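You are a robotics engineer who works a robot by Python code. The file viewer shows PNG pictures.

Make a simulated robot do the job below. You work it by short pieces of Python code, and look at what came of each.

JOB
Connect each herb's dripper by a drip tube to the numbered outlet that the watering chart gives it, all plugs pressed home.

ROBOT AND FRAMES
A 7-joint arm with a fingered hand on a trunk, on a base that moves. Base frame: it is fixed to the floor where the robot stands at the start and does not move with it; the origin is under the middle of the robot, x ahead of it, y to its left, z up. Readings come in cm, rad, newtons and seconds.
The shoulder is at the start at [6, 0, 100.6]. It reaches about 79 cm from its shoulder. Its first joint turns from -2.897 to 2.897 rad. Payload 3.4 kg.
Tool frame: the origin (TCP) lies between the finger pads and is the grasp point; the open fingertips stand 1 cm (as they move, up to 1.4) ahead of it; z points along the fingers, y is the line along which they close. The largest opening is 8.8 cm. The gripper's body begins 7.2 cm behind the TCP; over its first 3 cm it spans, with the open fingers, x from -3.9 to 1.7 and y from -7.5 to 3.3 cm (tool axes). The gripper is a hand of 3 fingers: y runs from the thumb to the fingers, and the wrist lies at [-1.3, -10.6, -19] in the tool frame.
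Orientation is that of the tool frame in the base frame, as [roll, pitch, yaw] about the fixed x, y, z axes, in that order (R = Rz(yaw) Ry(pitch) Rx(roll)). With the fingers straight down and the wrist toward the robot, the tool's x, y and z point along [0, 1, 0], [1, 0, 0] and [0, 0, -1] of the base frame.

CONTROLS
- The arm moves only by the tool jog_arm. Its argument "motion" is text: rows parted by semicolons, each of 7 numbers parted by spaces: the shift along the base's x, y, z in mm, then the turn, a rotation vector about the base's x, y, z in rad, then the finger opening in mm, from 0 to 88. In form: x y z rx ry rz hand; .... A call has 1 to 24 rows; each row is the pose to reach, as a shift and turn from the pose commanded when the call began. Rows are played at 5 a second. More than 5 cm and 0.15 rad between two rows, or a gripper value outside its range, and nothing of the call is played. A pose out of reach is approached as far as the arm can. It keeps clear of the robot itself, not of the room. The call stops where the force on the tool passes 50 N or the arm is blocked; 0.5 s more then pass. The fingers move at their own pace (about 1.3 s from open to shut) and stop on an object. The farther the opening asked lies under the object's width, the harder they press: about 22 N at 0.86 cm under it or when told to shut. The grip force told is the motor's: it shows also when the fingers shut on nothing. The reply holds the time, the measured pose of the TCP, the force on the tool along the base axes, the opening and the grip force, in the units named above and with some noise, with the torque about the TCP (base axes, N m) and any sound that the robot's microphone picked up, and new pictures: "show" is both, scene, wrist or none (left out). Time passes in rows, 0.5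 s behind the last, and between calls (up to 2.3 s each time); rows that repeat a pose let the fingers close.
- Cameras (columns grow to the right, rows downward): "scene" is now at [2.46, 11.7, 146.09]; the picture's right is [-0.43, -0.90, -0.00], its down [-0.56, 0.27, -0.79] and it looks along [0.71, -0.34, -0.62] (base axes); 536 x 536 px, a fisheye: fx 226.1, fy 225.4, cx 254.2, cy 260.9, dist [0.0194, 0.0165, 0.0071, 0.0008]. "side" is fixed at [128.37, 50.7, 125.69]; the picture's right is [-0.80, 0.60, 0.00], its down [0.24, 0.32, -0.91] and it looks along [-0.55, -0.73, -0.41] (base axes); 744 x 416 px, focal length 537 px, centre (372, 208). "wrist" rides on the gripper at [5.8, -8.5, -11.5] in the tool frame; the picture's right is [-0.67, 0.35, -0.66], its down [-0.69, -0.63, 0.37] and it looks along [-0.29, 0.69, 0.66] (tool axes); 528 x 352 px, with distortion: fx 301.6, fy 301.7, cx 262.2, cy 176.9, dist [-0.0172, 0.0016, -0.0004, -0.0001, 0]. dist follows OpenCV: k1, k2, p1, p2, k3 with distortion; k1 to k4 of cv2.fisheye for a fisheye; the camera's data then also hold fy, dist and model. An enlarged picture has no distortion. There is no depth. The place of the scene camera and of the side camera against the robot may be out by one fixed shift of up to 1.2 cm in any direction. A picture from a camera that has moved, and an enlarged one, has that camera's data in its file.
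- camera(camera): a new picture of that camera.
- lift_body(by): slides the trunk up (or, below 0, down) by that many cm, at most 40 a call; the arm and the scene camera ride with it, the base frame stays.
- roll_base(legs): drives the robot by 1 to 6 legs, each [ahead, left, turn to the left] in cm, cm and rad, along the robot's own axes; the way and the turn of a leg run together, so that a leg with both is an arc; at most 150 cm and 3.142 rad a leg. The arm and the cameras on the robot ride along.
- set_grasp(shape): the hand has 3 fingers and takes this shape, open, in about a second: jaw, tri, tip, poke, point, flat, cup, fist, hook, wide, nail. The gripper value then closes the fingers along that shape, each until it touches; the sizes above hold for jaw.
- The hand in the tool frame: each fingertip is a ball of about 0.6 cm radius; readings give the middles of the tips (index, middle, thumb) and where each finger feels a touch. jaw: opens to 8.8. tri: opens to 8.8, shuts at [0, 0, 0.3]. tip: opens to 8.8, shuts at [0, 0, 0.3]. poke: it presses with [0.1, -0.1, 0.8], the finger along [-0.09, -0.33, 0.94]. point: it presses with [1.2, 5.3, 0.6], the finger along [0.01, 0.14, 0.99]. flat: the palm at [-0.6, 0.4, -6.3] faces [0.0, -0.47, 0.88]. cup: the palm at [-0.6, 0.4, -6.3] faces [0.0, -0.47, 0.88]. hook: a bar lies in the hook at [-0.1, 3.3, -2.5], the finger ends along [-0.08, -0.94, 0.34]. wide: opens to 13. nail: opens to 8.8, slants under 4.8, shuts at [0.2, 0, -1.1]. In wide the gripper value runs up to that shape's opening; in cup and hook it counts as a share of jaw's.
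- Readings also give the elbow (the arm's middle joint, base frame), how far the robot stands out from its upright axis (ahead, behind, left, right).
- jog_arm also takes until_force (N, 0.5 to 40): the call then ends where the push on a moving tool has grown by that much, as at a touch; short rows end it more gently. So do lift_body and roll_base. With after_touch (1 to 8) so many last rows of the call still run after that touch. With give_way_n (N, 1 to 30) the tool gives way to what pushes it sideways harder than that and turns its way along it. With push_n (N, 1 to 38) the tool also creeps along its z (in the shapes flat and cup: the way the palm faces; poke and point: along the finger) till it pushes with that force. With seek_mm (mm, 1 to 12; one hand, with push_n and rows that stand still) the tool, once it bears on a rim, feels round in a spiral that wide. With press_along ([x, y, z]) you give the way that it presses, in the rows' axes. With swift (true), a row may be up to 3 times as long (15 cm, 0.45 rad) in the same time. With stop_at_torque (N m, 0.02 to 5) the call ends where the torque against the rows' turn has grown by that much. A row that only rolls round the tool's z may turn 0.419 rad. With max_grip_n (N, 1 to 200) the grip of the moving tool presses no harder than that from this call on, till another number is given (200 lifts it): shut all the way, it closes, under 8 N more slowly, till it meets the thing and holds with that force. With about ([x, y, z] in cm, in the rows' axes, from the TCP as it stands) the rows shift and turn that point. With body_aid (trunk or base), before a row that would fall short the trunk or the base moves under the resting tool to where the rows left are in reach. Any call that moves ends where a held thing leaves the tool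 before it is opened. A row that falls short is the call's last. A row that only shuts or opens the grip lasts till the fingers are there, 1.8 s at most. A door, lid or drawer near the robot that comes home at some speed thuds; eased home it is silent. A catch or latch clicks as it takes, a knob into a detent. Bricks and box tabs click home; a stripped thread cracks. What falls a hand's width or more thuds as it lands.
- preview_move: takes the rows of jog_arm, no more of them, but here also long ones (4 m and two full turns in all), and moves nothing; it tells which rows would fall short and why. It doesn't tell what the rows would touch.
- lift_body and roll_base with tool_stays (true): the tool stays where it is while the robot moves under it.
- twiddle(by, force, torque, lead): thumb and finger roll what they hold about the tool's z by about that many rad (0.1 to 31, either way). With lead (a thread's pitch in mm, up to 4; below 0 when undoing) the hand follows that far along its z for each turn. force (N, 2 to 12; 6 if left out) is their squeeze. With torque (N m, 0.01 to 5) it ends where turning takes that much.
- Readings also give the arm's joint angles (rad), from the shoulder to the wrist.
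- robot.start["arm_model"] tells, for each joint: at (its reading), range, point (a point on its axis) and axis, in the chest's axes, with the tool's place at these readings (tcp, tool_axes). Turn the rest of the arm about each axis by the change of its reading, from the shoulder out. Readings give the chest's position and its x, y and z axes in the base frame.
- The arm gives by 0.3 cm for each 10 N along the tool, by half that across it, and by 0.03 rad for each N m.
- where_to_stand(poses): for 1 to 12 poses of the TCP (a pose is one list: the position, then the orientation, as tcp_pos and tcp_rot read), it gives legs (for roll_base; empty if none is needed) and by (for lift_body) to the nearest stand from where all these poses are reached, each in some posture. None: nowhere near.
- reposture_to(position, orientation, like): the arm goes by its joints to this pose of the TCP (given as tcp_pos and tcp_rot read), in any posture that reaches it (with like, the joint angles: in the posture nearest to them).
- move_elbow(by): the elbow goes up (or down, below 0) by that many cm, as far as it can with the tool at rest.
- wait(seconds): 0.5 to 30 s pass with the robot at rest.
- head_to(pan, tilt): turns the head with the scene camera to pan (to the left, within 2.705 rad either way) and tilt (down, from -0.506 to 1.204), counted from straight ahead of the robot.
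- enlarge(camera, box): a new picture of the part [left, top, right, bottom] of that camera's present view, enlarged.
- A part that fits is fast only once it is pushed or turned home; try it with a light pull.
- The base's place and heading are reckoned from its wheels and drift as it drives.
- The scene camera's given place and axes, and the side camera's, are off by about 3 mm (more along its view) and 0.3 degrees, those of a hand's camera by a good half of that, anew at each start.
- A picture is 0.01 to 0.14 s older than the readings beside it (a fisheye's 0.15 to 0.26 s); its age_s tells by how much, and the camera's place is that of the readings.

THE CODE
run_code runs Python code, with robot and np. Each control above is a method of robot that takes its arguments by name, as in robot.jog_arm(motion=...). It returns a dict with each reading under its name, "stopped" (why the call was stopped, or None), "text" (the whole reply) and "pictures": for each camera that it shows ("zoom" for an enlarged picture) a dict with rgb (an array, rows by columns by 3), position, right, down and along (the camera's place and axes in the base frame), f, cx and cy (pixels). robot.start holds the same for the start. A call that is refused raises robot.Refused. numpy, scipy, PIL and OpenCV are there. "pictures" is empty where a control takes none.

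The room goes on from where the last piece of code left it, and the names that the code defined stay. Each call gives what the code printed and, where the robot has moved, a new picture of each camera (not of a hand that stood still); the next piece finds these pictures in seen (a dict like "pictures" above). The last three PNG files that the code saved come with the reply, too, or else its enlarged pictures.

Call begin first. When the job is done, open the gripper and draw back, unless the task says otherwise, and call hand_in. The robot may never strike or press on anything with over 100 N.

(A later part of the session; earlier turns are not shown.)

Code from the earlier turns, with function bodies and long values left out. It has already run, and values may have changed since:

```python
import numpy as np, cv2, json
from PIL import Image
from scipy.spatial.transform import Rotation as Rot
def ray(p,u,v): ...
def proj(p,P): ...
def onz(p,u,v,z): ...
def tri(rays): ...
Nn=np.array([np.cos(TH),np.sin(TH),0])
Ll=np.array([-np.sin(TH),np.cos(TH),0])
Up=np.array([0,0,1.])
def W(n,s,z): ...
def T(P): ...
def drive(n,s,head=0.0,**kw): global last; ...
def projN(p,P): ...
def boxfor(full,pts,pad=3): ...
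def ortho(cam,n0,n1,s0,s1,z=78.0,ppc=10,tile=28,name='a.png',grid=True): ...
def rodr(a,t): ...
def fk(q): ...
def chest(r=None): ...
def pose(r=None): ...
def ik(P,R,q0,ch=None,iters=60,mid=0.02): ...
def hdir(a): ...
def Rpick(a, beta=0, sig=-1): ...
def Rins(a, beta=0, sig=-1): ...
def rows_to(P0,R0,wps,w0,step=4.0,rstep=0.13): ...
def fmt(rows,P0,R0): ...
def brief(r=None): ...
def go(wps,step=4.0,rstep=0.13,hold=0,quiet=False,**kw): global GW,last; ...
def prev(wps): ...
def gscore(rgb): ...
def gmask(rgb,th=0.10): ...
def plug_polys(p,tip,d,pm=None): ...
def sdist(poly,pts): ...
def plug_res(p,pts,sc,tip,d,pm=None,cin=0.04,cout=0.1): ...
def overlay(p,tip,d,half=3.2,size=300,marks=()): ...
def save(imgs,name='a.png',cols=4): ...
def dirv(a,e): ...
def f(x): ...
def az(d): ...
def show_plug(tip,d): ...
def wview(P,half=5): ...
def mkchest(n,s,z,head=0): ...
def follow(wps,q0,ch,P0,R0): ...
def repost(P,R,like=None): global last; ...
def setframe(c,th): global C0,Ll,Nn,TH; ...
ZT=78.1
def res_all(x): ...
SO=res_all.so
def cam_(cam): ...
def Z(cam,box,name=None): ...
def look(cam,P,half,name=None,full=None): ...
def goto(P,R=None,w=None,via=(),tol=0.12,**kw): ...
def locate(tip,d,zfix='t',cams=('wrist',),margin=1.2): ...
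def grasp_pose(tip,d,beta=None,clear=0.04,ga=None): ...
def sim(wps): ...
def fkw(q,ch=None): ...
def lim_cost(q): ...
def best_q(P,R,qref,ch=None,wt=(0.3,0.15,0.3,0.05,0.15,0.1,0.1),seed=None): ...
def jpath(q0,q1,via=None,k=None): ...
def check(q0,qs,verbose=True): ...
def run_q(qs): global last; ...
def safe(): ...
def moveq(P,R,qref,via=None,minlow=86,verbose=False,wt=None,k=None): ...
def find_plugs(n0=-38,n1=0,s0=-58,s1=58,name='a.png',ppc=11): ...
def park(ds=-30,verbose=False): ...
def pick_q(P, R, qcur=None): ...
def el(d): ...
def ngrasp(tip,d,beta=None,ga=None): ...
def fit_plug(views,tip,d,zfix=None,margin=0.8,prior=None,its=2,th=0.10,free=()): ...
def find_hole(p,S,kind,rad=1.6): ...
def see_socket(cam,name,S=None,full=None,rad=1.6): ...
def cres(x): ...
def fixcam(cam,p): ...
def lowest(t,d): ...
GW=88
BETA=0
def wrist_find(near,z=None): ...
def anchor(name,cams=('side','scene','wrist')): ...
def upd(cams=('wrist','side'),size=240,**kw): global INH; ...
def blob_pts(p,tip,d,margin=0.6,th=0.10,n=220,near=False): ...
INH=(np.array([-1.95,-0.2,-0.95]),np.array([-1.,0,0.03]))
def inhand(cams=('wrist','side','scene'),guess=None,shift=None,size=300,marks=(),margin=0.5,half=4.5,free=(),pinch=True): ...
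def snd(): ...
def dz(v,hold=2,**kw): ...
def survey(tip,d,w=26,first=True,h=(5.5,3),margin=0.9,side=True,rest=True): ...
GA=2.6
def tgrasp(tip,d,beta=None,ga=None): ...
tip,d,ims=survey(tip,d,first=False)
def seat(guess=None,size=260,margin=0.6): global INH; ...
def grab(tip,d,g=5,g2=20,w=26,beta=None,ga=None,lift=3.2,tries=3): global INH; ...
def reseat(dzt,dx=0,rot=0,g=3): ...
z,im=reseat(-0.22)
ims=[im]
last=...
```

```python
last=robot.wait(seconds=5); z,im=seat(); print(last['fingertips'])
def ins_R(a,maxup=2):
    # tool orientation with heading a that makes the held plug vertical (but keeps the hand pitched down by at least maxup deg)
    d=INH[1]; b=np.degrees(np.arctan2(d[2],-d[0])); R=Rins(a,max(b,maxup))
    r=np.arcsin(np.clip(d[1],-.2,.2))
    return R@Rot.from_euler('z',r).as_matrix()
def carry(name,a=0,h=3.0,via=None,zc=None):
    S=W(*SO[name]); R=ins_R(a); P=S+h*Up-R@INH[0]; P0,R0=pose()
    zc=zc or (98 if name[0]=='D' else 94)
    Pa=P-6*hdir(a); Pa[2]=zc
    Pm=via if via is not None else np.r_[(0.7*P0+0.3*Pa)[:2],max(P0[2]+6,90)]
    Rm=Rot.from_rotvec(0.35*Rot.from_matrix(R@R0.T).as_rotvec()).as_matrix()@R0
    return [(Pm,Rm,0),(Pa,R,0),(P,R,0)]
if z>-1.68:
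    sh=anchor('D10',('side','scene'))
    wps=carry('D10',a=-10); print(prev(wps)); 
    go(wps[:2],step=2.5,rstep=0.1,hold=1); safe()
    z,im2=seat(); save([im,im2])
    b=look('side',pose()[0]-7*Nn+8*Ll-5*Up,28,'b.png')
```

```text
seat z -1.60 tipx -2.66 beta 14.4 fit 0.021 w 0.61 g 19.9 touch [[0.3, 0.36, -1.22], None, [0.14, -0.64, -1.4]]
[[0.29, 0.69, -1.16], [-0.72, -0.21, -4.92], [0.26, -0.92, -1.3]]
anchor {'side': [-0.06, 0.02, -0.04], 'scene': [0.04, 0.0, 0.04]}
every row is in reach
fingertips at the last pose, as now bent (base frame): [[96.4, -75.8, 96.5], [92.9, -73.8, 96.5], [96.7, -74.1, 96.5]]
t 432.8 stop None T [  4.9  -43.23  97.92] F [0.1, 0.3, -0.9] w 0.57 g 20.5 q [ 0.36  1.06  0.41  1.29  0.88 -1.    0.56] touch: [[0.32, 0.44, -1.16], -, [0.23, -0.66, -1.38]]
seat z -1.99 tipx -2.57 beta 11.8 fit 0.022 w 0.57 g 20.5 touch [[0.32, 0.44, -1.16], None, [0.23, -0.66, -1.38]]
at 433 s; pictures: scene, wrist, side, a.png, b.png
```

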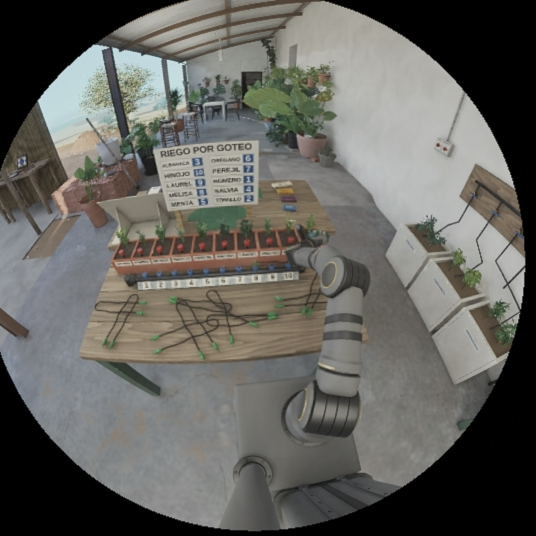

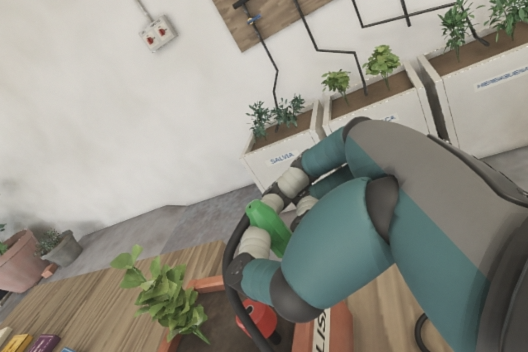

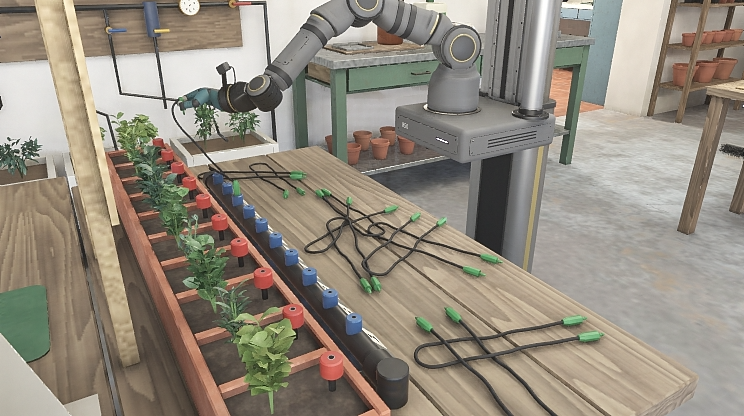

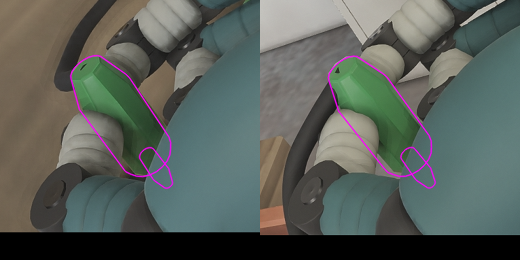

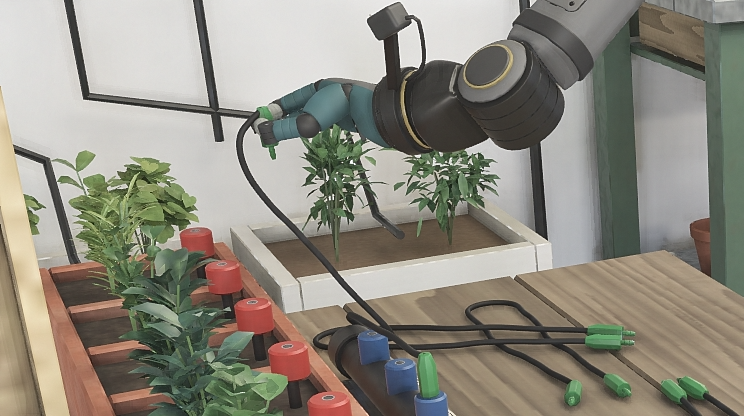

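```python
def look(cam,P,half,name=None,full=None):
    full=full or cam_(cam); H,Wd=full['rgb'].shape[:2]; half=half*(Wd/H if cam=='side' else 1)**0.6
    pts=[P+half*np.array(full['right'])*a+half*np.array(full['down'])*b*(H/Wd) for a in(-1,1) for b in(-1,1)]
    return Z(cam,boxfor(full,pts,0),name)
def measure(S,sh,size=340,margin=0.6):
    t,dd,ims=upd(('wrist','side','scene'),shift=sh,marks=[S],size=size,free=('wrist',),pinch=False,margin=margin)
    print('   tip-hole',T(t)-T(S)); return t,dd,ims
INH=(INH[0]+[0,0,0.25],INH[1])
S=W(*SO['D10']); R=ins_R(-10); P=S+1.1*Up-R@INH[0]
go([(P+1.5*Up-1*Nn,R,0),(P,R,0)],step=2.5,hold=1); safe()
t,dd,ims=measure(S,sh); save(ims)
```

```text
t 434.3 stop None T [ 11.1  -44.56  93.97] F [-0.5, 0.0, 1.0] w 0.56 g 20.5 q [ 0.23  1.52  0.41  0.54  0.94 -0.83  0.33] touch: [[0.32, 0.38, -1.22], -, [0.11, -0.57, -1.42]]
inhand 0.034 ['wrist', 'side', 'scene'] tip_tool [-2.35  0.07 -0.77] d_tool [-0.94  0.09  0.32] T [  9.88 -44.4   91.83] d [ 0.1  -0.1  -0.99]
   beta 18.5 at pinch [ 0.25 -0.18 -1.64] w 0.56 g 20.5 [[0.25, 0.57, -1.14], [0.26, -0.92, -1.3]]
   tip-hole [ 0.45 -0.51  1.2 ]
at 434 s; pictures: scene, wrist, side, a.png
```

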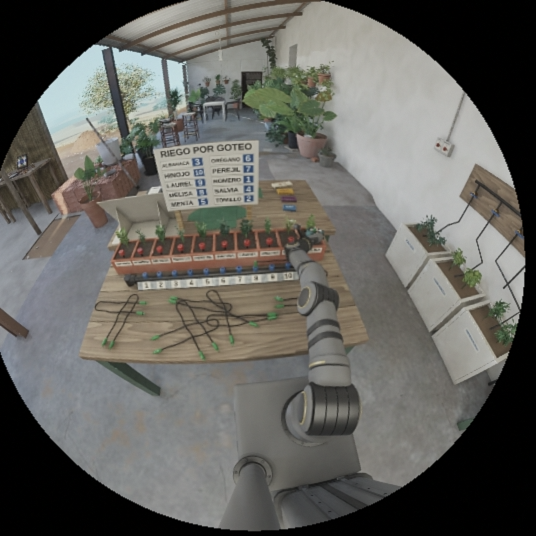

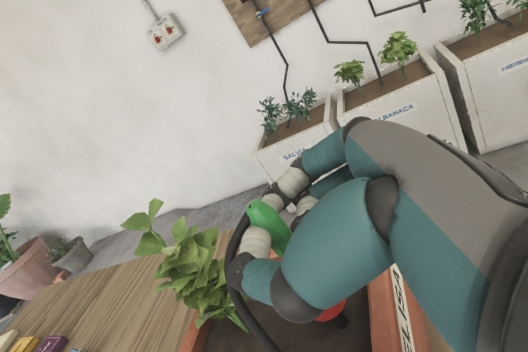

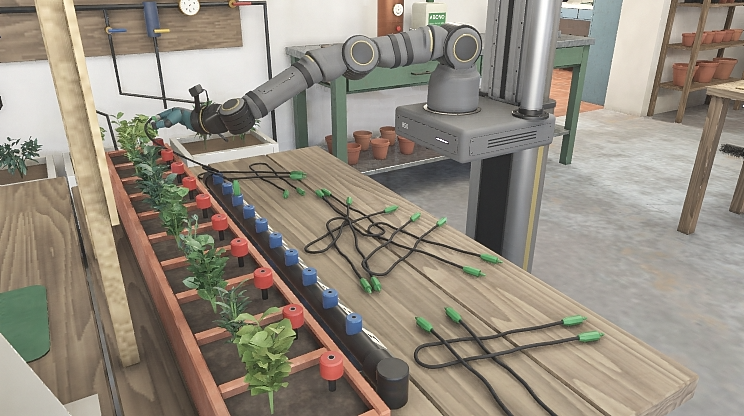

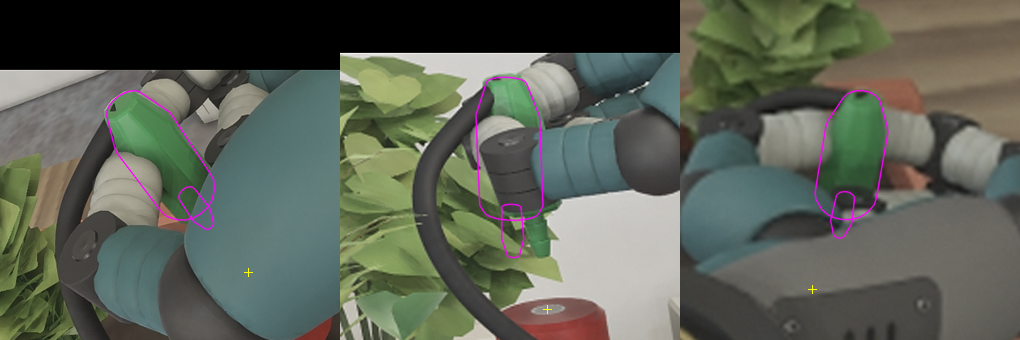

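```python
def gmask(rgb,th=0.10):
    f=cv2.GaussianBlur(rgb.astype(np.float32),(0,0),0.7); r,g,b=f[...,0],f[...,1],f[...,2]
    return ((g-np.maximum(r,b))/(g+25)>th)&((r-b)<0.13*g+3)&((b-r)<0.3*g)
P,R=pose()
INH=(np.array([-2.4,-0.2,-1.45]),np.array([-0.98,0,0.15]))
t,dd,ims=measure(S,sh,margin=0.7); 
ms=[cv2.resize((gmask(v['rgb'],0.13)*255).astype(np.uint8)[...,None].repeat(3,2),(340,int(340*v['rgb'].shape[0]/v['rgb'].shape[1]))) for v in fit_plug.views]
save(ims+ms,cols=3)
```

```text
inhand 0.027 ['wrist', 'side', 'scene'] tip_tool [-2.45 -0.15 -1.36] d_tool [-0.99  0.03  0.15] T [  9.33 -44.08  91.85] d [-0.05 -0.01 -1.  ]
   beta 8.9 at pinch [ 0.25 -0.23 -1.79] w 0.56 g 20.5 [[0.25, 0.57, -1.14], [0.26, -0.92, -1.3]]
   tip-hole [-0.1  -0.18  1.21]
at 434 s; pictures: a.png
```

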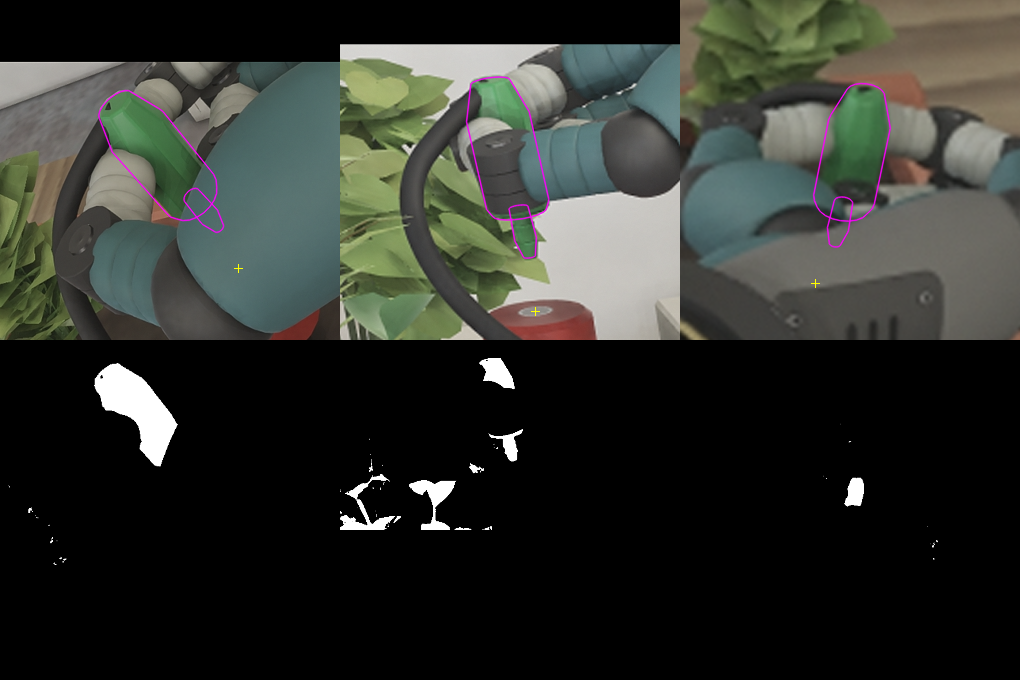

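```python
def enter(S,t):
    P,R=pose(); e=S-t; P1=P+e
    go([(P1+0.5*Up,R,0)],hold=1,quiet=True,step=0.6); safe()
    p=pose()[0]; P1b=P1+(P1-p)*[0.6,0.6,0]
    go([(P1b-0.75*Up,R,0)],step=0.16,until_force=4,quiet=True)
    dep=P1[2]-pose()[0][2]; print('entered depth %.2f'%dep,'xy',(T(pose()[0])-T(P1))[:2],last['wrist_force'],last['width'],last.get('touch'),(last['stopped'] or '')[:40])
    return P1,dep
def press(P1,fmax=19):
    P,R=pose(); log=[]
    for k in range(9):
        go([(pose()[0]-(0.3 if k<3 else 0.2)*Up,R,0)],hold=2,quiet=True)
        dep=P1[2]-pose()[0][2]; F=last.get('mean force') or last['wrist_force']; log.append('%.2f:%.1f'%(dep,F[2])+''.join(snd()))
        if last['stopped'] or F[2]>fmax or dep>1.65 or (dep>1.2 and F[2]>15): break
    print('press',' '.join(log),'F',F,last['width'],last.get('touch'),last['stopped'])
    return dep
P1,dep=enter(S,t)
if dep>0.22: press(P1)
t,dd,ims=measure(S,sh); save(ims)
```

```text
entered depth 0.40 xy [-0.1  -0.02] [0.7, -0.6, 0.6] 0.56 [[0.35, 0.4, -1.25], None, [0.25, -0.59, -1.36]] stopped in row 8: the force on the tool 
press 0.43:3.6 0.57:6.0 0.75:9.4 0.83:11.0 1.31:10.2heard: snap 1.35:11.1 1.27:13.2 1.38:16.6 F [5.64, 0.73, 16.58] 0.51 [[0.31, 0.22, -1.2], None, [0.48, -0.67, -1.39]] None
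inhand 0.026 ['wrist', 'side', 'scene'] tip_tool [-2.02 -0.02 -1.01] d_tool [-0.95  0.02  0.3 ] T [  9.67 -44.06  89.61] d [ 0.09 -0.02 -1.  ]
   beta 17.3 at pinch [ 0.25 -0.07 -1.71] w 0.51 g 19.5 [[0.25, 0.57, -1.14], [0.52, -1.03, -1.28]]
   tip-hole [ 0.24 -0.16 -1.02]
at 444 s; pictures: scene, wrist, side, a.png
```

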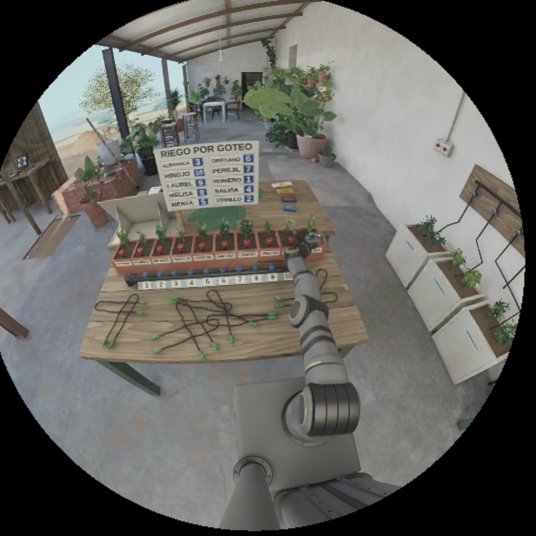

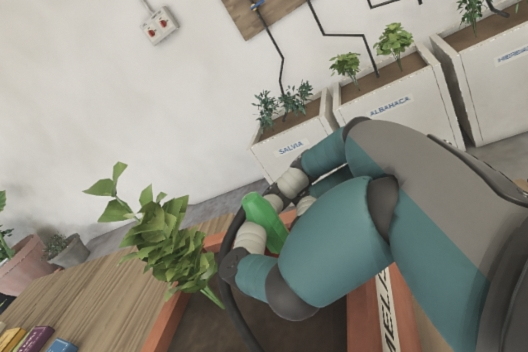

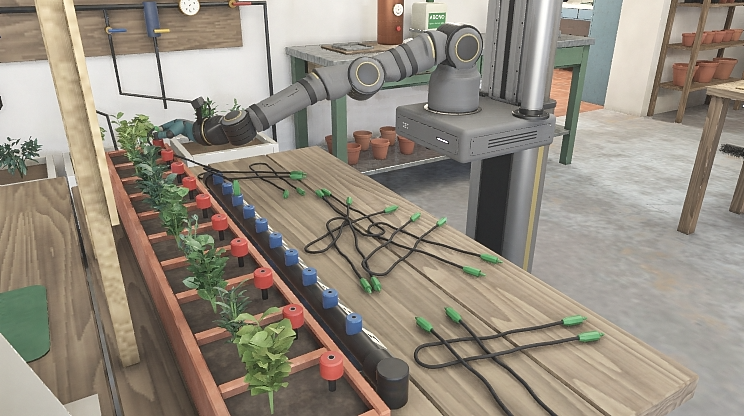

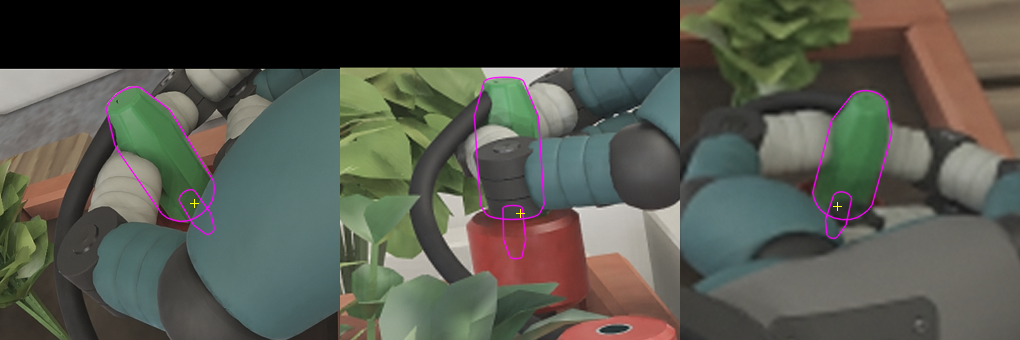

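```python
def pulltest(lim=-2.5):
    log=[]
    for k in range(9):
        F=(last.get('mean force') or last['wrist_force'])[2]
        if F<lim: break
        go([(pose()[0]+min(0.6,max(0.15,(F-lim)*0.04))*Up,None,0)],hold=2,quiet=True); log.append('%.2f:%.1f'%(pose()[0][2],last['mean force'][2])+''.join(snd()))
        if last['stopped']: break
    print('pull',' '.join(log))
def release(up=9,back=7):
    go([(None,None,26)],hold=4,quiet=True)
    P,R=pose(); h=R[:,2]*[1,1,0]; h/=np.linalg.norm(h)
    go([(P-2.0*h+0.5*Up,R,26),(P-4*h+3.5*Up,R,26),(P-back*h+up*Up,R,26)],step=1.2,until_force=4)
pulltest()
go([(pose()[0]-0.2*Up,None,0)],hold=1,quiet=True)
release()
b=look('side',S+1.5*Up,4,'b.png')
park(); PL=find_plugs(s0=-58,s1=10)
c=look('scene',W(2,-28,86),24,'c.png')
```

```text
pull 91.43:8.5 91.55:1.4 91.62:-1.4 91.70:-5.8
t 455.2 stop None T [  4.05 -43.08 100.67] F [0.3, -0.7, 0.4] w 2.72 g 0.0 q [ 0.33  0.96  0.34  1.36  0.92 -0.98  0.61]
t 460.6 stop None T [-32.29 -55.03 100.92] F [-0.3, 0.4, -0.3] w 2.72 g 0.0 q [ 1.52  0.58  1.25  1.94  1.71 -1.4  -1.83]
0:(-12.4,-23.4,62,A5.2) 1:(-17.1,-22.8,92,A5.1) 2:(-22.2,-33.2,150,A4.9) 3:(-23.1,-35.2,144,A5.0) 4:(-20.5,-23.9,-73,A10.1) 5:(-25.3,-16.2,-123,A4.9) 6:(-32.0,-6.3,-171,A4.5) 7:(-34.1,-1.1,-152,A4.4) 8:(-37.3,3.7,-152,A4.4)
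at 461 s; pictures: scene, wrist, side, b.png, a.png, c.png
```

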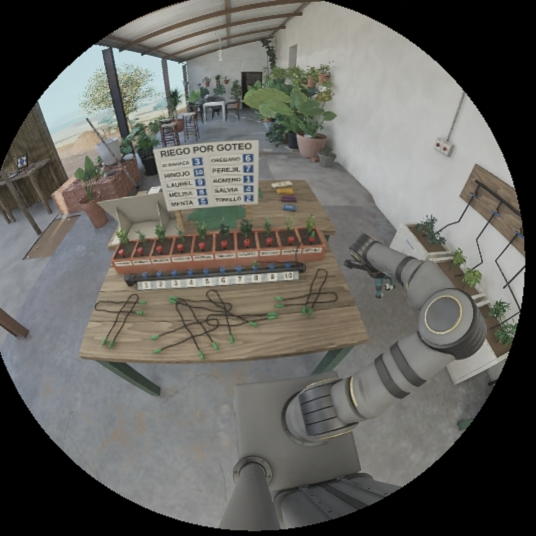

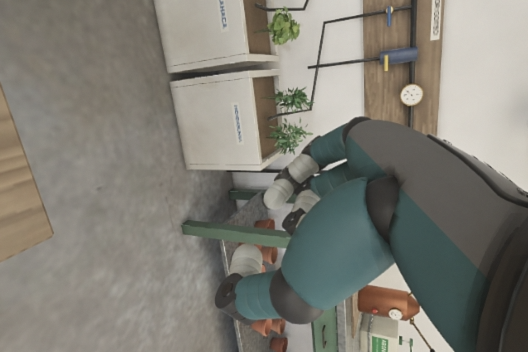

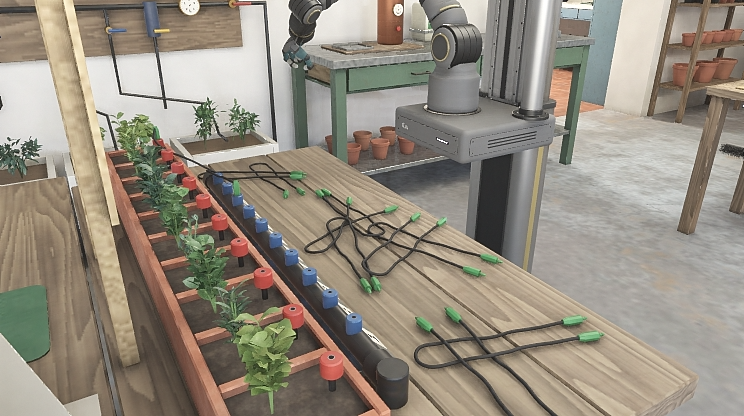

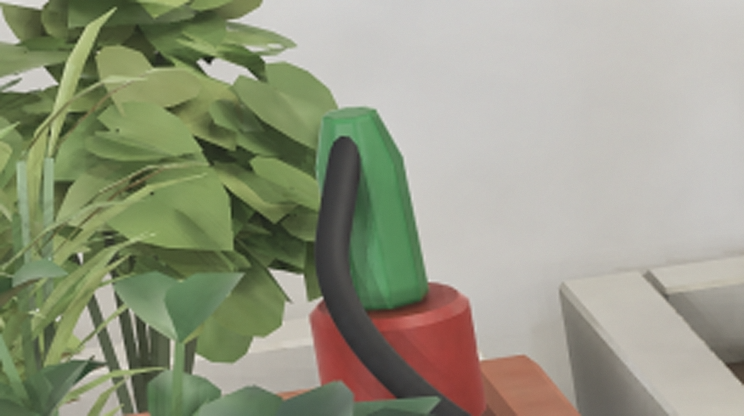

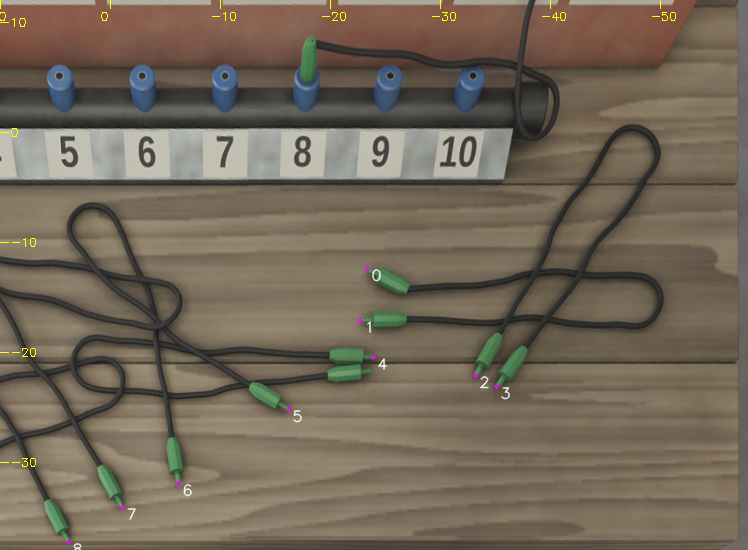

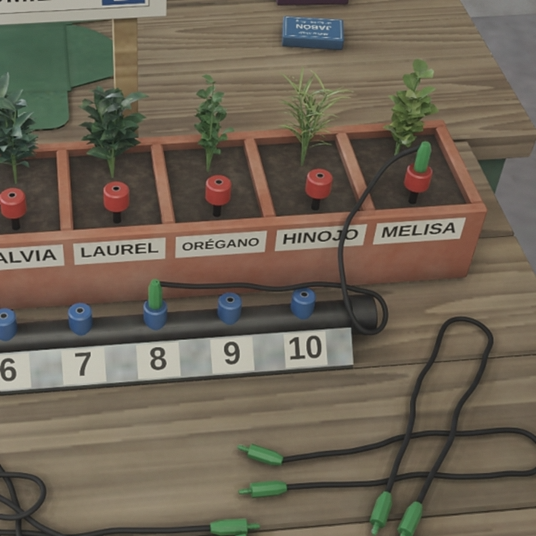

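```python
c=look('side',W(2,-28,86),8,'c.png')
def shape(s,w):
    global last,GW
    last=robot.set_grasp(shape=s); GW=88; go([(None,None,w)],hold=5,quiet=True)
def spread(pa,pb,back=5.2,w=26,adv=4.5):
    (ta,da),(tb,db)=pa,pb; d=(da+db)*[1,1,0]; d/=np.linalg.norm(d); m=0.5*(ta-4*da+tb-4*db)-(back-4)*d
    R=Rpick(az(d),0); P=np.r_[m[:2],ZT+1.1]
    q,c=pick_q(P,R); moveq(P+11*Up,R,q)
    shape('tip',3)
    goto(P+2*Up,R,3); safe()
    go([(P-0.6*Up,R,3)],step=0.3,until_force=2.5)
    P=pose()[0]+0.15*Up
    go([(P,R,3)]+[(P,R,x) for x in np.linspace(8,w,4)],hold=3,quiet=True); safe()
    go([(P+adv*d,R,w)],step=0.8,until_force=5); 
    go([(None,None,w-8)],hold=1,quiet=True)
    go([(pose()[0]+9*Up,R,w-8)],step=2,quiet=True)
    shape('nail',26)
spread(PL[2],PL[3])
```

```text
t 463.6 stop None T [-18.24 -37.03  90.21] F [0.3, 0.1, -0.2] w 2.72 g 0.1 q [ 0.49  0.87  0.63  1.45  2.17 -1.52 -0.59]
t 471.1 stop None T [-18.27 -37.01  81.16] F [-0.3, 0.0, -0.6] w 0.32 g 0.1 q [ 0.44  1.07  0.55  1.42  2.09 -1.39 -0.5 ]
t 473.3 stop stopped in row 9: the force on the tool changed by as much as was asked; the commanded pose now lies on the row's line, as far along as the tool got T [-18.21 -37.02  79.56] F [-0.3, -0.3, 1.5] w 0.37 g 0.1 q [ 0.43  1.12  0.54  1.39  2.07 -1.37 -0.48]
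t 478.0 stop None T [-22.13 -34.47  79.79] F [-0.4, 0.2, 0.0] w 2.53 g 0.0 q [ 0.44  1.02  0.56  1.61  2.09 -1.32 -0.35]
at 484 s; pictures: scene, wrist, side, c.png
```

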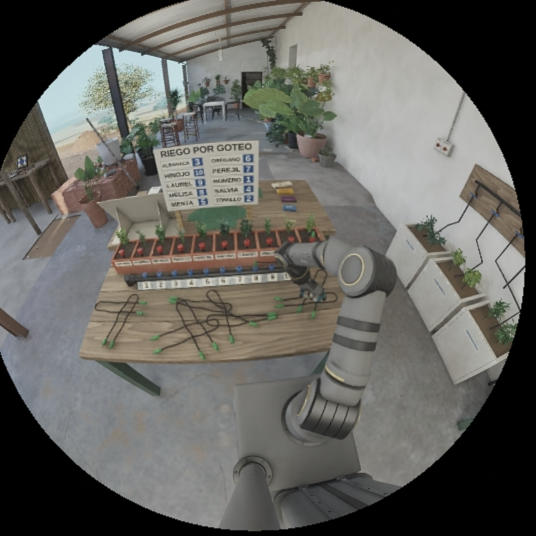

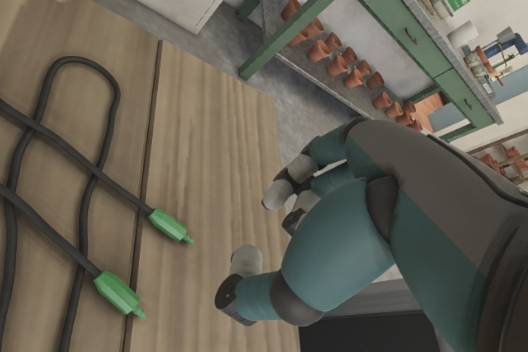

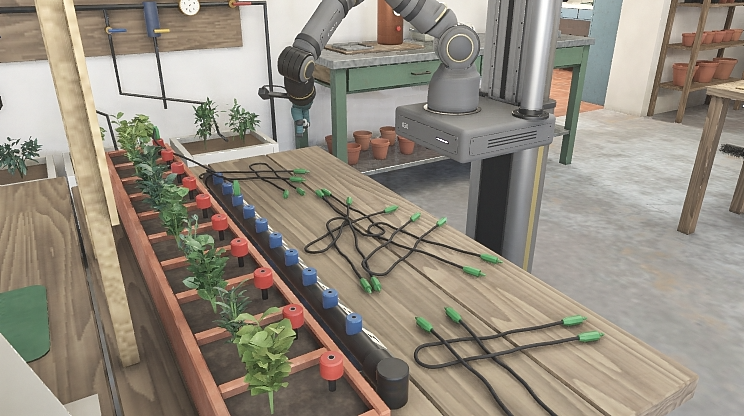

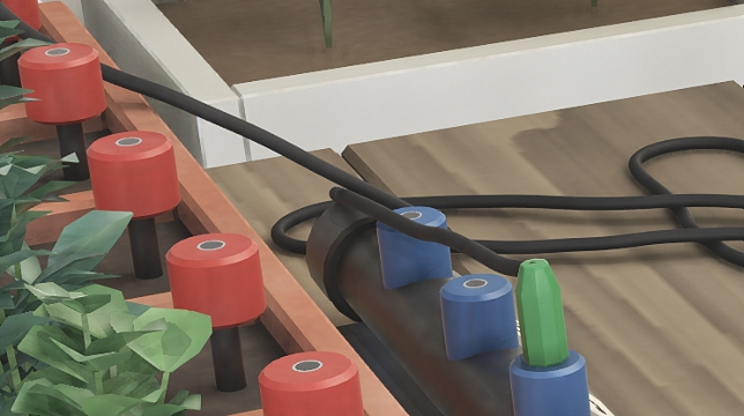

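```python
def grab(tip,d,g=5,g2=20,w=26,beta=None,ga=None,lift=3.2,tries=4):
    global INH
    ims=[]; ga=ga or GA
    P,R=tgrasp(tip,d,beta,ga); flat=(tip-2.6*d)[2]<ZT+0.95 and abs(el(d))<9
    goto(P-2.0*R[:,2],R,w); safe()
    if flat: go([(P+0.9*R[:,2],R,w)],step=0.3,until_force=2.5,quiet=True)
    else: goto(P,R,w,step=0.4,until_force=3.5)
    print('down',flat,R.T@(pose()[0]-P),last['wrist_force'],last.get('touch'))
    go([(None,None,0)],hold=5,max_grip_n=g if flat else 3,quiet=True,**(dict(push_n=3) if flat else {}))
    INH=(np.array([0.25-ga,-0.25,-1.15]),np.array([-1.,0,0]))
    if last['width']<0.25: raise RuntimeError('empty grip')
    z,im=seat(); ims.append(im)
    for k in range(tries):
        ex=INH[0][0]-(0.25-ga); tc=last.get('touch') or [None]*3; tz=np.mean([x[2] for x in (tc[0],tc[2]) if x] or [0])
        ok=(-1.2<z<-0.9 or (flat and -1.4<z<-0.85)) and abs(ex)<0.4 and tz<-0.85 and last['width']>0.55
        if ok or k==tries-1: break
        b=np.degrees(np.arctan2(INH[1][2],-INH[1][0]))
        z,im=reseat(0.75*(z+1.05) if tz<-0.85 else 0.25,ex if abs(ex)>0.25 else 0,rot=b*0.7 if abs(b)>8 else 0); ims.append(im); flat=False
    if not ok: save(ims); raise RuntimeError('grip not centred')
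    go([(pose()[0]+lift*Up,None,0)],step=0.8,hold=1,max_grip_n=g2); safe()
    z,im=seat(); ims.append(im)
    return ims
tip,d=wrist_find(W(-19,-32.5,78.8))
if d@hdir(150)<0: tip,d=tip-4.6*d,-d
tip,d,ims=survey(tip,d,first=False)
ims+=grab(tip,d); save(ims,cols=6)
```

```text
blob [-22.5  -37.45  78.9 ] az 153
  blob [-19.34 -32.58  78.9 ] az 141
fit 0.021 low -0.22 tip [-21.16 -31.36  78.65] az 141.8 el -2.4
t 488.1 stop None T [-19.44 -32.95  79.7 ] F [1.1, -1.2, 0.4] w 2.65 g 0.1 q [ 0.35  1.09  0.54  1.46  2.14 -1.38 -0.29]
down True [-0.01  0.01  0.13] [1.0, -1.0, 2.0] [[0.49, 1.66, -0.45], None, None]
seat z -1.40 tipx -2.34 beta -1.1 fit 0.029 w 0.62 g 4.6 touch [[0.24, 0.38, -0.91], None, [0.22, -0.93, -0.97]]
t 497.4 stop None T [-19.43 -32.94  77.78] F [1.0, -1.3, 0.0] w 2.2 g 0.0 q [ 0.34  1.14  0.52  1.42  2.13 -1.37 -0.29]
seat z -1.00 tipx -2.23 beta -2.1 fit 0.028 w 0.7 g 3.2 touch [[0.18, 0.32, -1.02], None, [0.25, -0.79, -1.11]]
t 500.9 stop None T [-19.46 -32.94  80.9 ] F [0.1, -0.3, -0.4] w 0.55 g 20.3 q [ 0.36  1.06  0.55  1.47  2.15 -1.4  -0.31] touch: [[0.37, 0.41, -0.99], -, [0.14, -0.73, -1.26]]
seat z -0.94 tipx -2.46 beta -8.8 fit 0.030 w 0.55 g 20.3 touch [[0.37, 0.41, -0.99], None, [0.14, -0.73, -1.26]]
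at 501 s; pictures: scene, wrist, side, a.png
```

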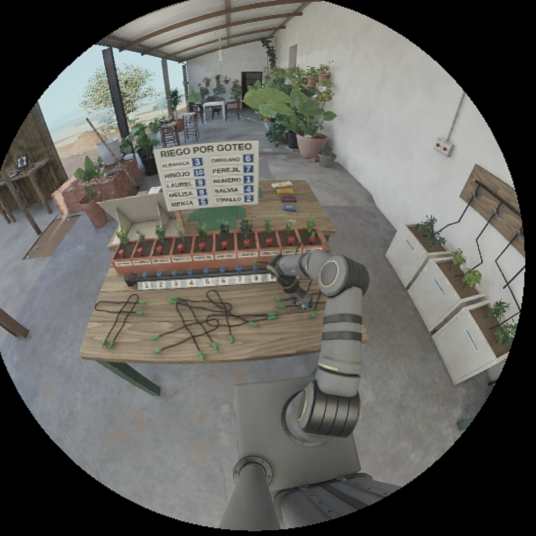

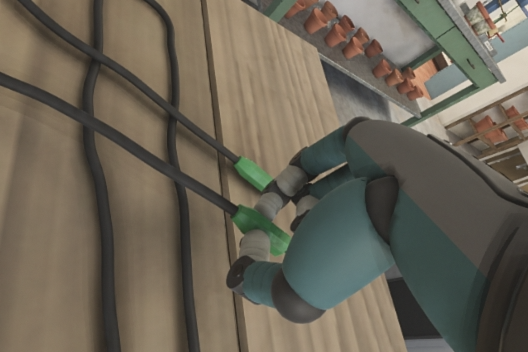

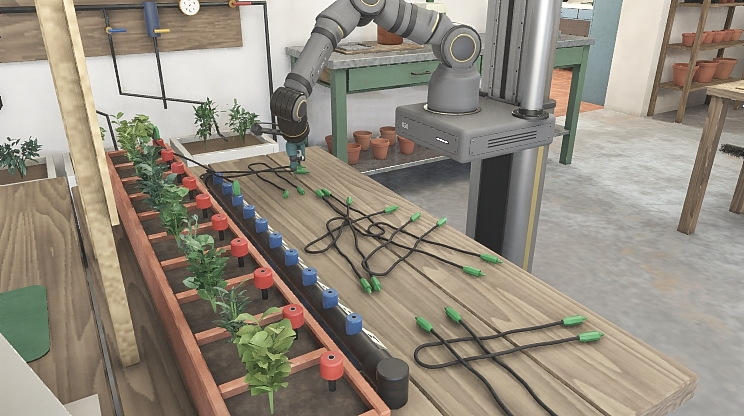

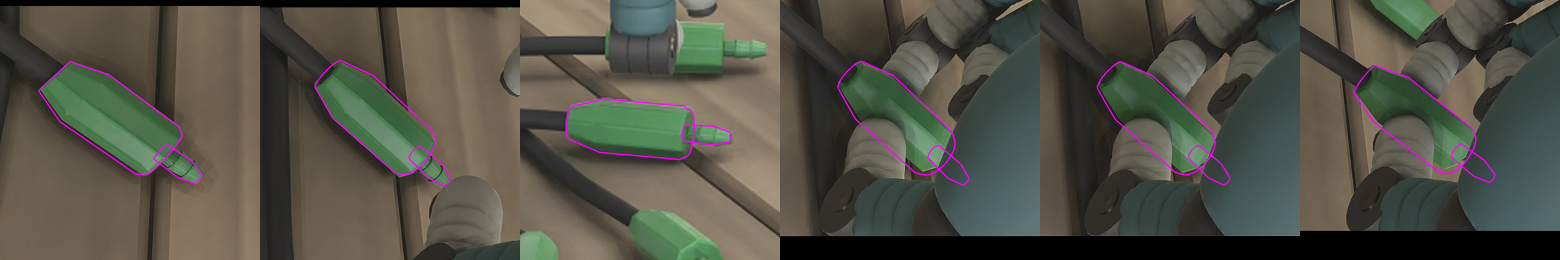

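```python
def seat(guess=None,size=220,margin=0.6):
    global INH
    P,R=pose(); g=guess or INH; tip,d=P+R@g[0],R@g[1]
    v=look('wrist',P+R@np.array([0.2,-0.2,-1.1]),4.2); ym=-0.24
    def tool(t,dd):
        tt,dt=R.T@(t-P),R.T@dd; return tt,dt,tt+dt*(0.25-tt[0])/dt[0]
    def pr(t,dd):
        tt,dt,pc=tool(t,dd); return np.r_[(pc[1]-ym)*25,dt[1]*8,(tt[0]-g[0][0])*0.1,(dt[2]-g[1][2])*0.3,(pc[2]+1.15)*0.1]
    t,dd,e=fit_plug([v],tip,d,margin=margin,prior=pr,th=0.12); tt,dt,pc=tool(t,dd); INH=(tt,dt)
    tc=last.get('touch') or [None]*3
    print('seat z %.2f tipx %.2f beta %.1f fit %.3f'%(pc[2],tt[0],np.degrees(np.arctan2(dt[2],-dt[0])),e),'w',last['width'],'g',last['grip_force'],'touch z',[x and x[2] for x in tc])
    return pc[2],overlay(v,t,dd,size=size)
BETA=7
def grab(tip,d,g=5,g2=20,w=26,beta=None,ga=None,lift=3.2,tries=4):
    global INH
    ims=[]; ga=ga or GA; b0=BETA if beta is None else beta
    P,R=tgrasp(tip,d,beta,ga); flat=(tip-2.6*d)[2]<ZT+0.95 and abs(el(d))<9
    goto(P-2.0*R[:,2],R,w,quiet=True); safe()
    if flat:
        go([(P+0.5*R[:,2]*0+0.0*Up+0.5*Up,R,w),(P-0.9*Up,R,w)],step=0.3,until_force=2.5,quiet=True)
    else: goto(P,R,w,step=0.4,until_force=3.5,quiet=True)
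    print('down',flat,R.T@(pose()[0]-P),last['wrist_force'],last.get('touch'))
    go([(None,None,0)],hold=5,max_grip_n=3,quiet=True)
    d0=np.array([-np.cos(np.radians(b0)),0,np.sin(np.radians(b0))]); INH=(np.array([0.25,-0.25,-1.15])+ga*d0,d0)
    if last['width']<0.25: raise RuntimeError('empty grip')
    z,im=seat(); ims.append(im)
    for k in range(tries):
        ex=INH[0][0]-(0.25-ga); tc=last.get('touch') or [None]*3; tz=np.mean([x[2] for x in (tc[0],tc[2]) if x] or [0])
        ok=(-1.25<z<-0.9 or (flat and -1.35<z<-0.85)) and abs(ex)<0.4 and tz<-0.85 and last['width']>0.55
        if ok or k==tries-1: break
        b=np.degrees(np.arctan2(INH[1][2],-INH[1][0]))-b0
        z,im=reseat(0.75*(z+1.08) if tz<-0.85 else 0.25,ex if abs(ex)>0.25 else 0,rot=b*0.7 if abs(b)>8 else 0); ims.append(im)
    if not ok: save(ims); raise RuntimeError('grip not centred')
    go([(None,None,0)],hold=3,max_grip_n=g2,quiet=True)
    go([(pose()[0]+lift*Up,None,0)],step=0.8,hold=1,quiet=True); safe()
    z,im=seat(); ims.append(im)
    return ims
def goto(P,R=None,w=None,via=(),tol=0.12,quiet=False,**kw):
    go(list(via)+[(P,R,w)],hold=1,quiet=True,**kw)
    for _ in range(2):
        if last['stopped']: break
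        p,r=pose(); e=np.linalg.norm(p-P); er=0 if R is None else np.linalg.norm(Rot.from_matrix(R@r.T).as_rotvec())
        if (e<tol and er<0.015) or e>1.5: break
        go([(P,R,w)],hold=1,quiet=True,**({'until_force':kw['until_force']} if 'until_force' in kw else {}))
    if not quiet or last['stopped']: brief()
go([(pose()[0]-3.0*Up,None,0)],step=0.6,until_force=2.5,quiet=True)
go([(None,None,26)],hold=3,quiet=True)
go([(pose()[0]+2.5*Up,None,26)],hold=2,quiet=True)
tip,d,ims=survey(tip,d,first=False)
ims+=grab(tip,d); save(ims,cols=6)
```

```text
fit 0.020 low -0.21 tip [-21.34 -31.48  78.63] az 147.7 el -2.5
down True [-0.15 -0.36  0.07] [0.4, -0.3, 0.9] None
seat z -1.28 tipx -2.11 beta 9.1 fit 0.029 w 0.65 g 2.7 touch z [-0.89, None, -1.12]
seat z -1.01 tipx -2.44 beta 4.1 fit 0.029 w 0.49 g 20.3 touch z [-1.07, None, -1.17]
at 517 s; pictures: scene, wrist, side, a.png
```

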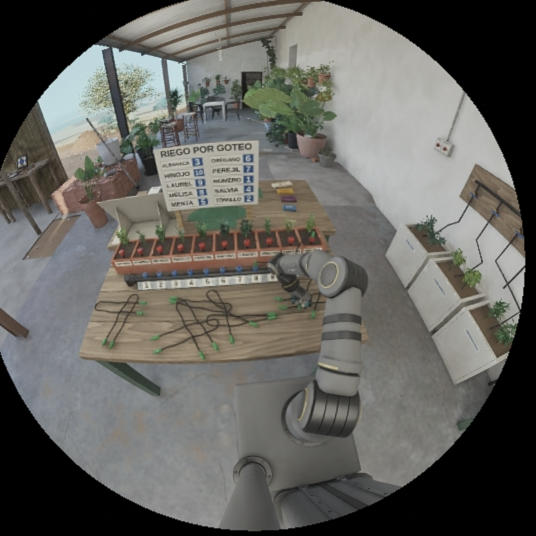

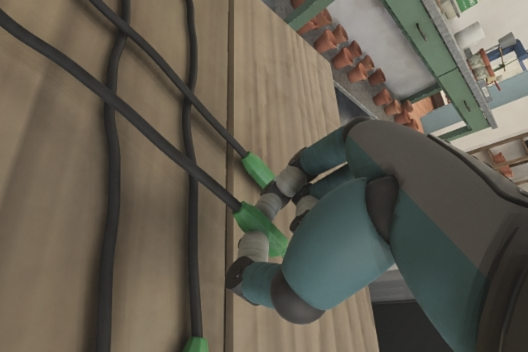

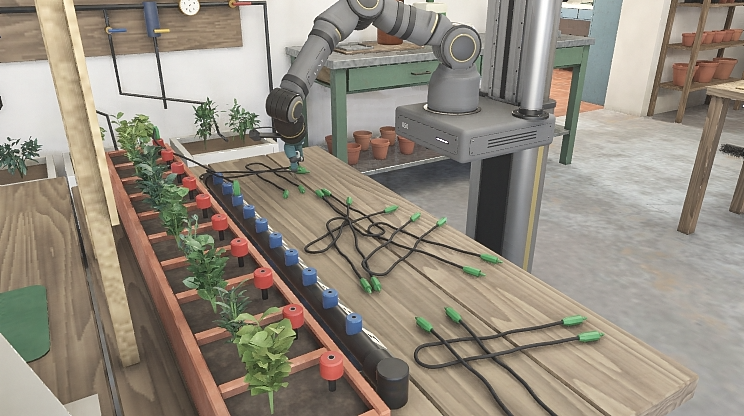

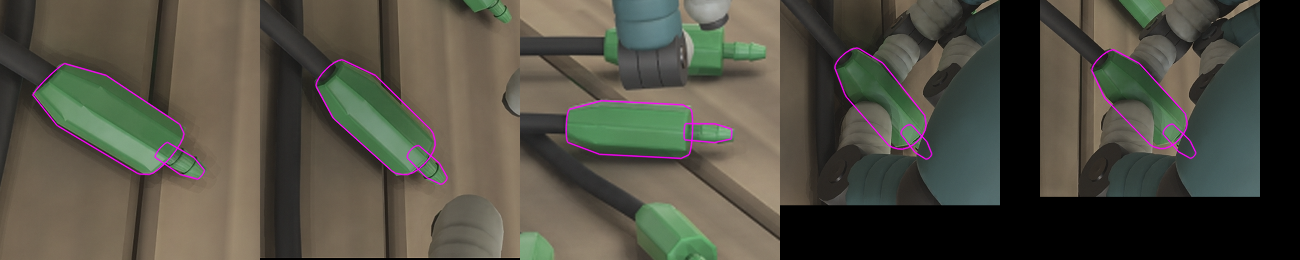

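```python
def carry(name,a=0,h=1.2,via=None,zc=None,low=False):
    S=W(*SO[name]); R=ins_R(a,3); P=S+h*Up-R@INH[0]; P0,R0=pose()
    zc=zc or (97 if name[0]=='D' else 91.5)
    Pa=P-6*hdir(a); Pa[2]=zc
    Pm=via if via is not None else np.r_[(0.75*P0+0.25*Pa)[:2],max(P0[2]+6,89)]
    Rm=Rot.from_rotvec(0.35*Rot.from_matrix(R@R0.T).as_rotvec()).as_matrix()@R0
    wps=[(Pm,Rm,0),(Pa,R,0),(P-3.5*hdir(a)+0.3*Up if low else P-1.5*hdir(a)+1.5*Up,R,0),(P,R,0)]
    txt=prev(wps)
    if 'every row' not in txt: print(txt); raise RuntimeError('reach')
    go(wps[:2],step=2.5,rstep=0.1,quiet=True); safe()
    go(wps[2:],step=1.5,hold=1,until_force=5); safe()
    return S
sh={}
S=carry('O10',a=-10,low=True)
t,dd,ims=measure(S,sh); save(ims)
b=look('side',pose()[0]-7*Nn,16,'b.png')
```

```text
t 524.8 stop None T [  0.94 -31.72  88.1 ] F [0.0, 0.2, 0.6] w 0.49 g 19.5 q [-0.02  1.31  0.18  1.29  0.94 -1.3   0.98] touch: [[0.25, 0.37, -1.1], -, [0.19, -0.74, -1.23]]
inhand 0.030 ['wrist', 'side', 'scene'] tip_tool [-2.23  0.   -0.93] d_tool [-0.99  0.07  0.12] T [ -0.13 -31.53  85.94] d [ 0.04 -0.07 -1.  ]
   beta 6.9 at pinch [ 0.25 -0.17 -1.23] w 0.49 g 19.5 [[0.31, 0.56, -0.98], [0.08, -1.2, -1.19]]
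   tip-hole [-0.13 -0.16  1.59]
at 525 s; pictures: scene, wrist, side, a.png, b.png
```

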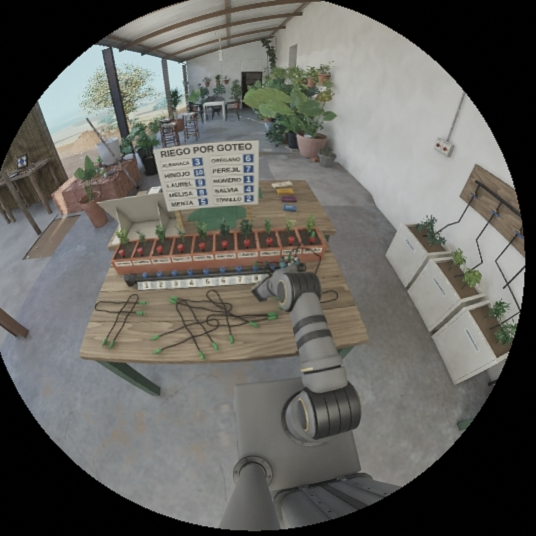

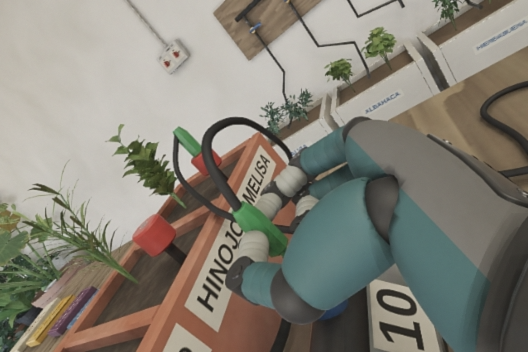

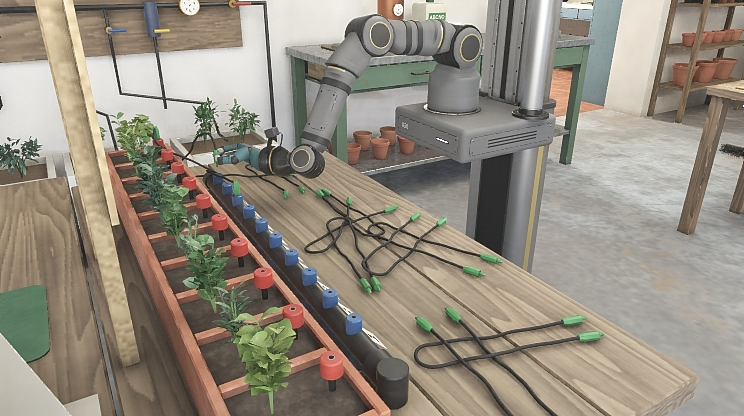

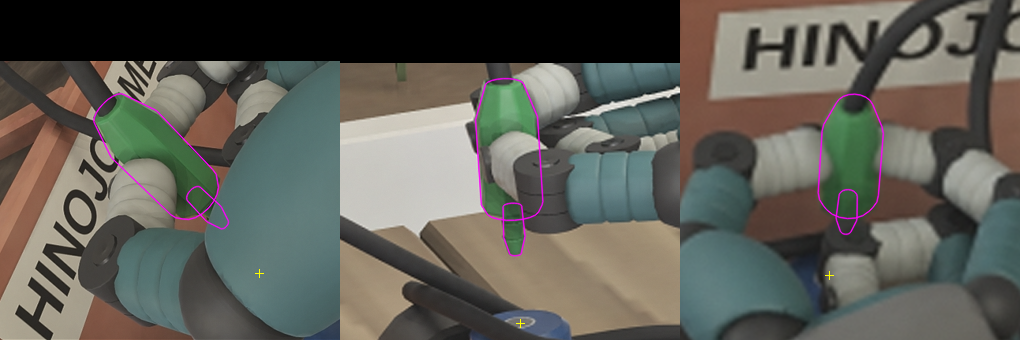

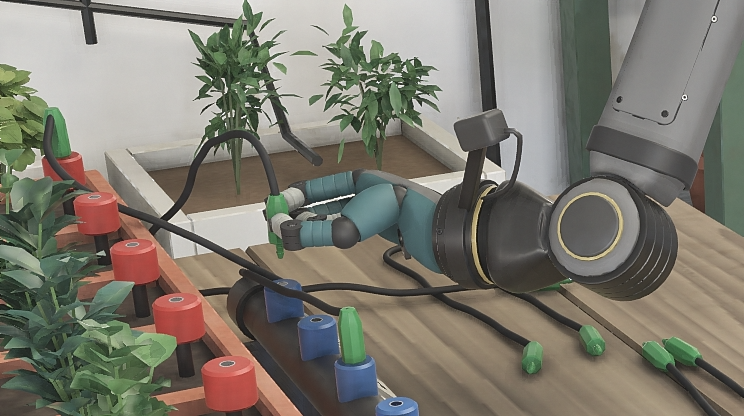

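```python
def press(P1,fmax=20):
    P,R=pose(); log=[]; snap=False; after=0
    for k in range(10):
        go([(pose()[0]-(0.35 if k<2 else 0.22)*Up,None,0)],hold=2,quiet=True)
        dep=P1[2]-pose()[0][2]; F=last.get('mean force') or last['wrist_force']; log.append('%.2f:%.1f'%(dep,F[2])+''.join(snd()))
        if snap: after+=1
        snap=snap or 'snap' in last['text']
        if last['stopped'] or F[2]>fmax or dep>1.75 or (snap and after>=1 and F[2]>13): break
    print('press',' '.join(log),'F',F,last['width'],last['stopped'])
    return snap
def finish(S,t,sh={},rel=True,**kw):
    P1,dep=enter(S,t)
    if dep<=0.2 or dep>0.65:
        t,dd,ims=measure(S,sh); save(ims); raise RuntimeError('not in the hole?')
    if not press(P1):
        t,dd,ims=measure(S,sh); save(ims); raise RuntimeError('no snap')
    pulltest(-2.0)
    go([(pose()[0]-0.2*Up,None,0)],hold=1,quiet=True)
    if rel: release(**kw)
    return look('side',S+1.5*Up,3.2)['rgb'][::2,::2]
im=finish(S,t)
Image.fromarray(im).save('b.png')
park(); PL=find_plugs(s0=-58,s1=-5)
```

```text
entered depth 0.35 xy [-0.14 -0.09] [1.0, -0.5, 0.7] 0.49 [[0.35, 0.36, -1.05], None, [0.16, -0.78, -1.19]] stopped in row 8: the force on the tool 
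press 0.57:4.0 0.75:7.2 0.82:8.9 0.99:12.2 1.04:14.8 1.37:12.8heard: snap 1.56:15.1 F [1.8, -1.36, 15.14] 0.5 None
pull 85.11:8.2 85.21:0.5 85.26:-2.4
t 543.4 stop None T [ -6.07 -30.33  94.13] F [-0.2, 0.7, 0.5] w 2.61 g 0.0 q [-0.02  0.96  0.22  1.78  0.97 -1.43  1.09]
t 550.1 stop None T [-32.13 -54.86 100.91] F [-0.1, 0.3, 0.7] w 2.61 g 0.0 q [ 1.56  0.68  1.33  1.93  1.64 -1.48 -1.82]
0:(-12.5,-23.5,64,A5.2) 1:(-17.4,-24.0,79,A5.0) 2:(-21.4,-37.3,167,A5.2) 3:(-20.5,-23.9,-74,A10.1) 4:(-25.3,-16.2,-123,A4.9) 5:(-32.0,-6.2,-171,A4.5)
at 550 s; pictures: scene, wrist, side, b.png, a.png
```

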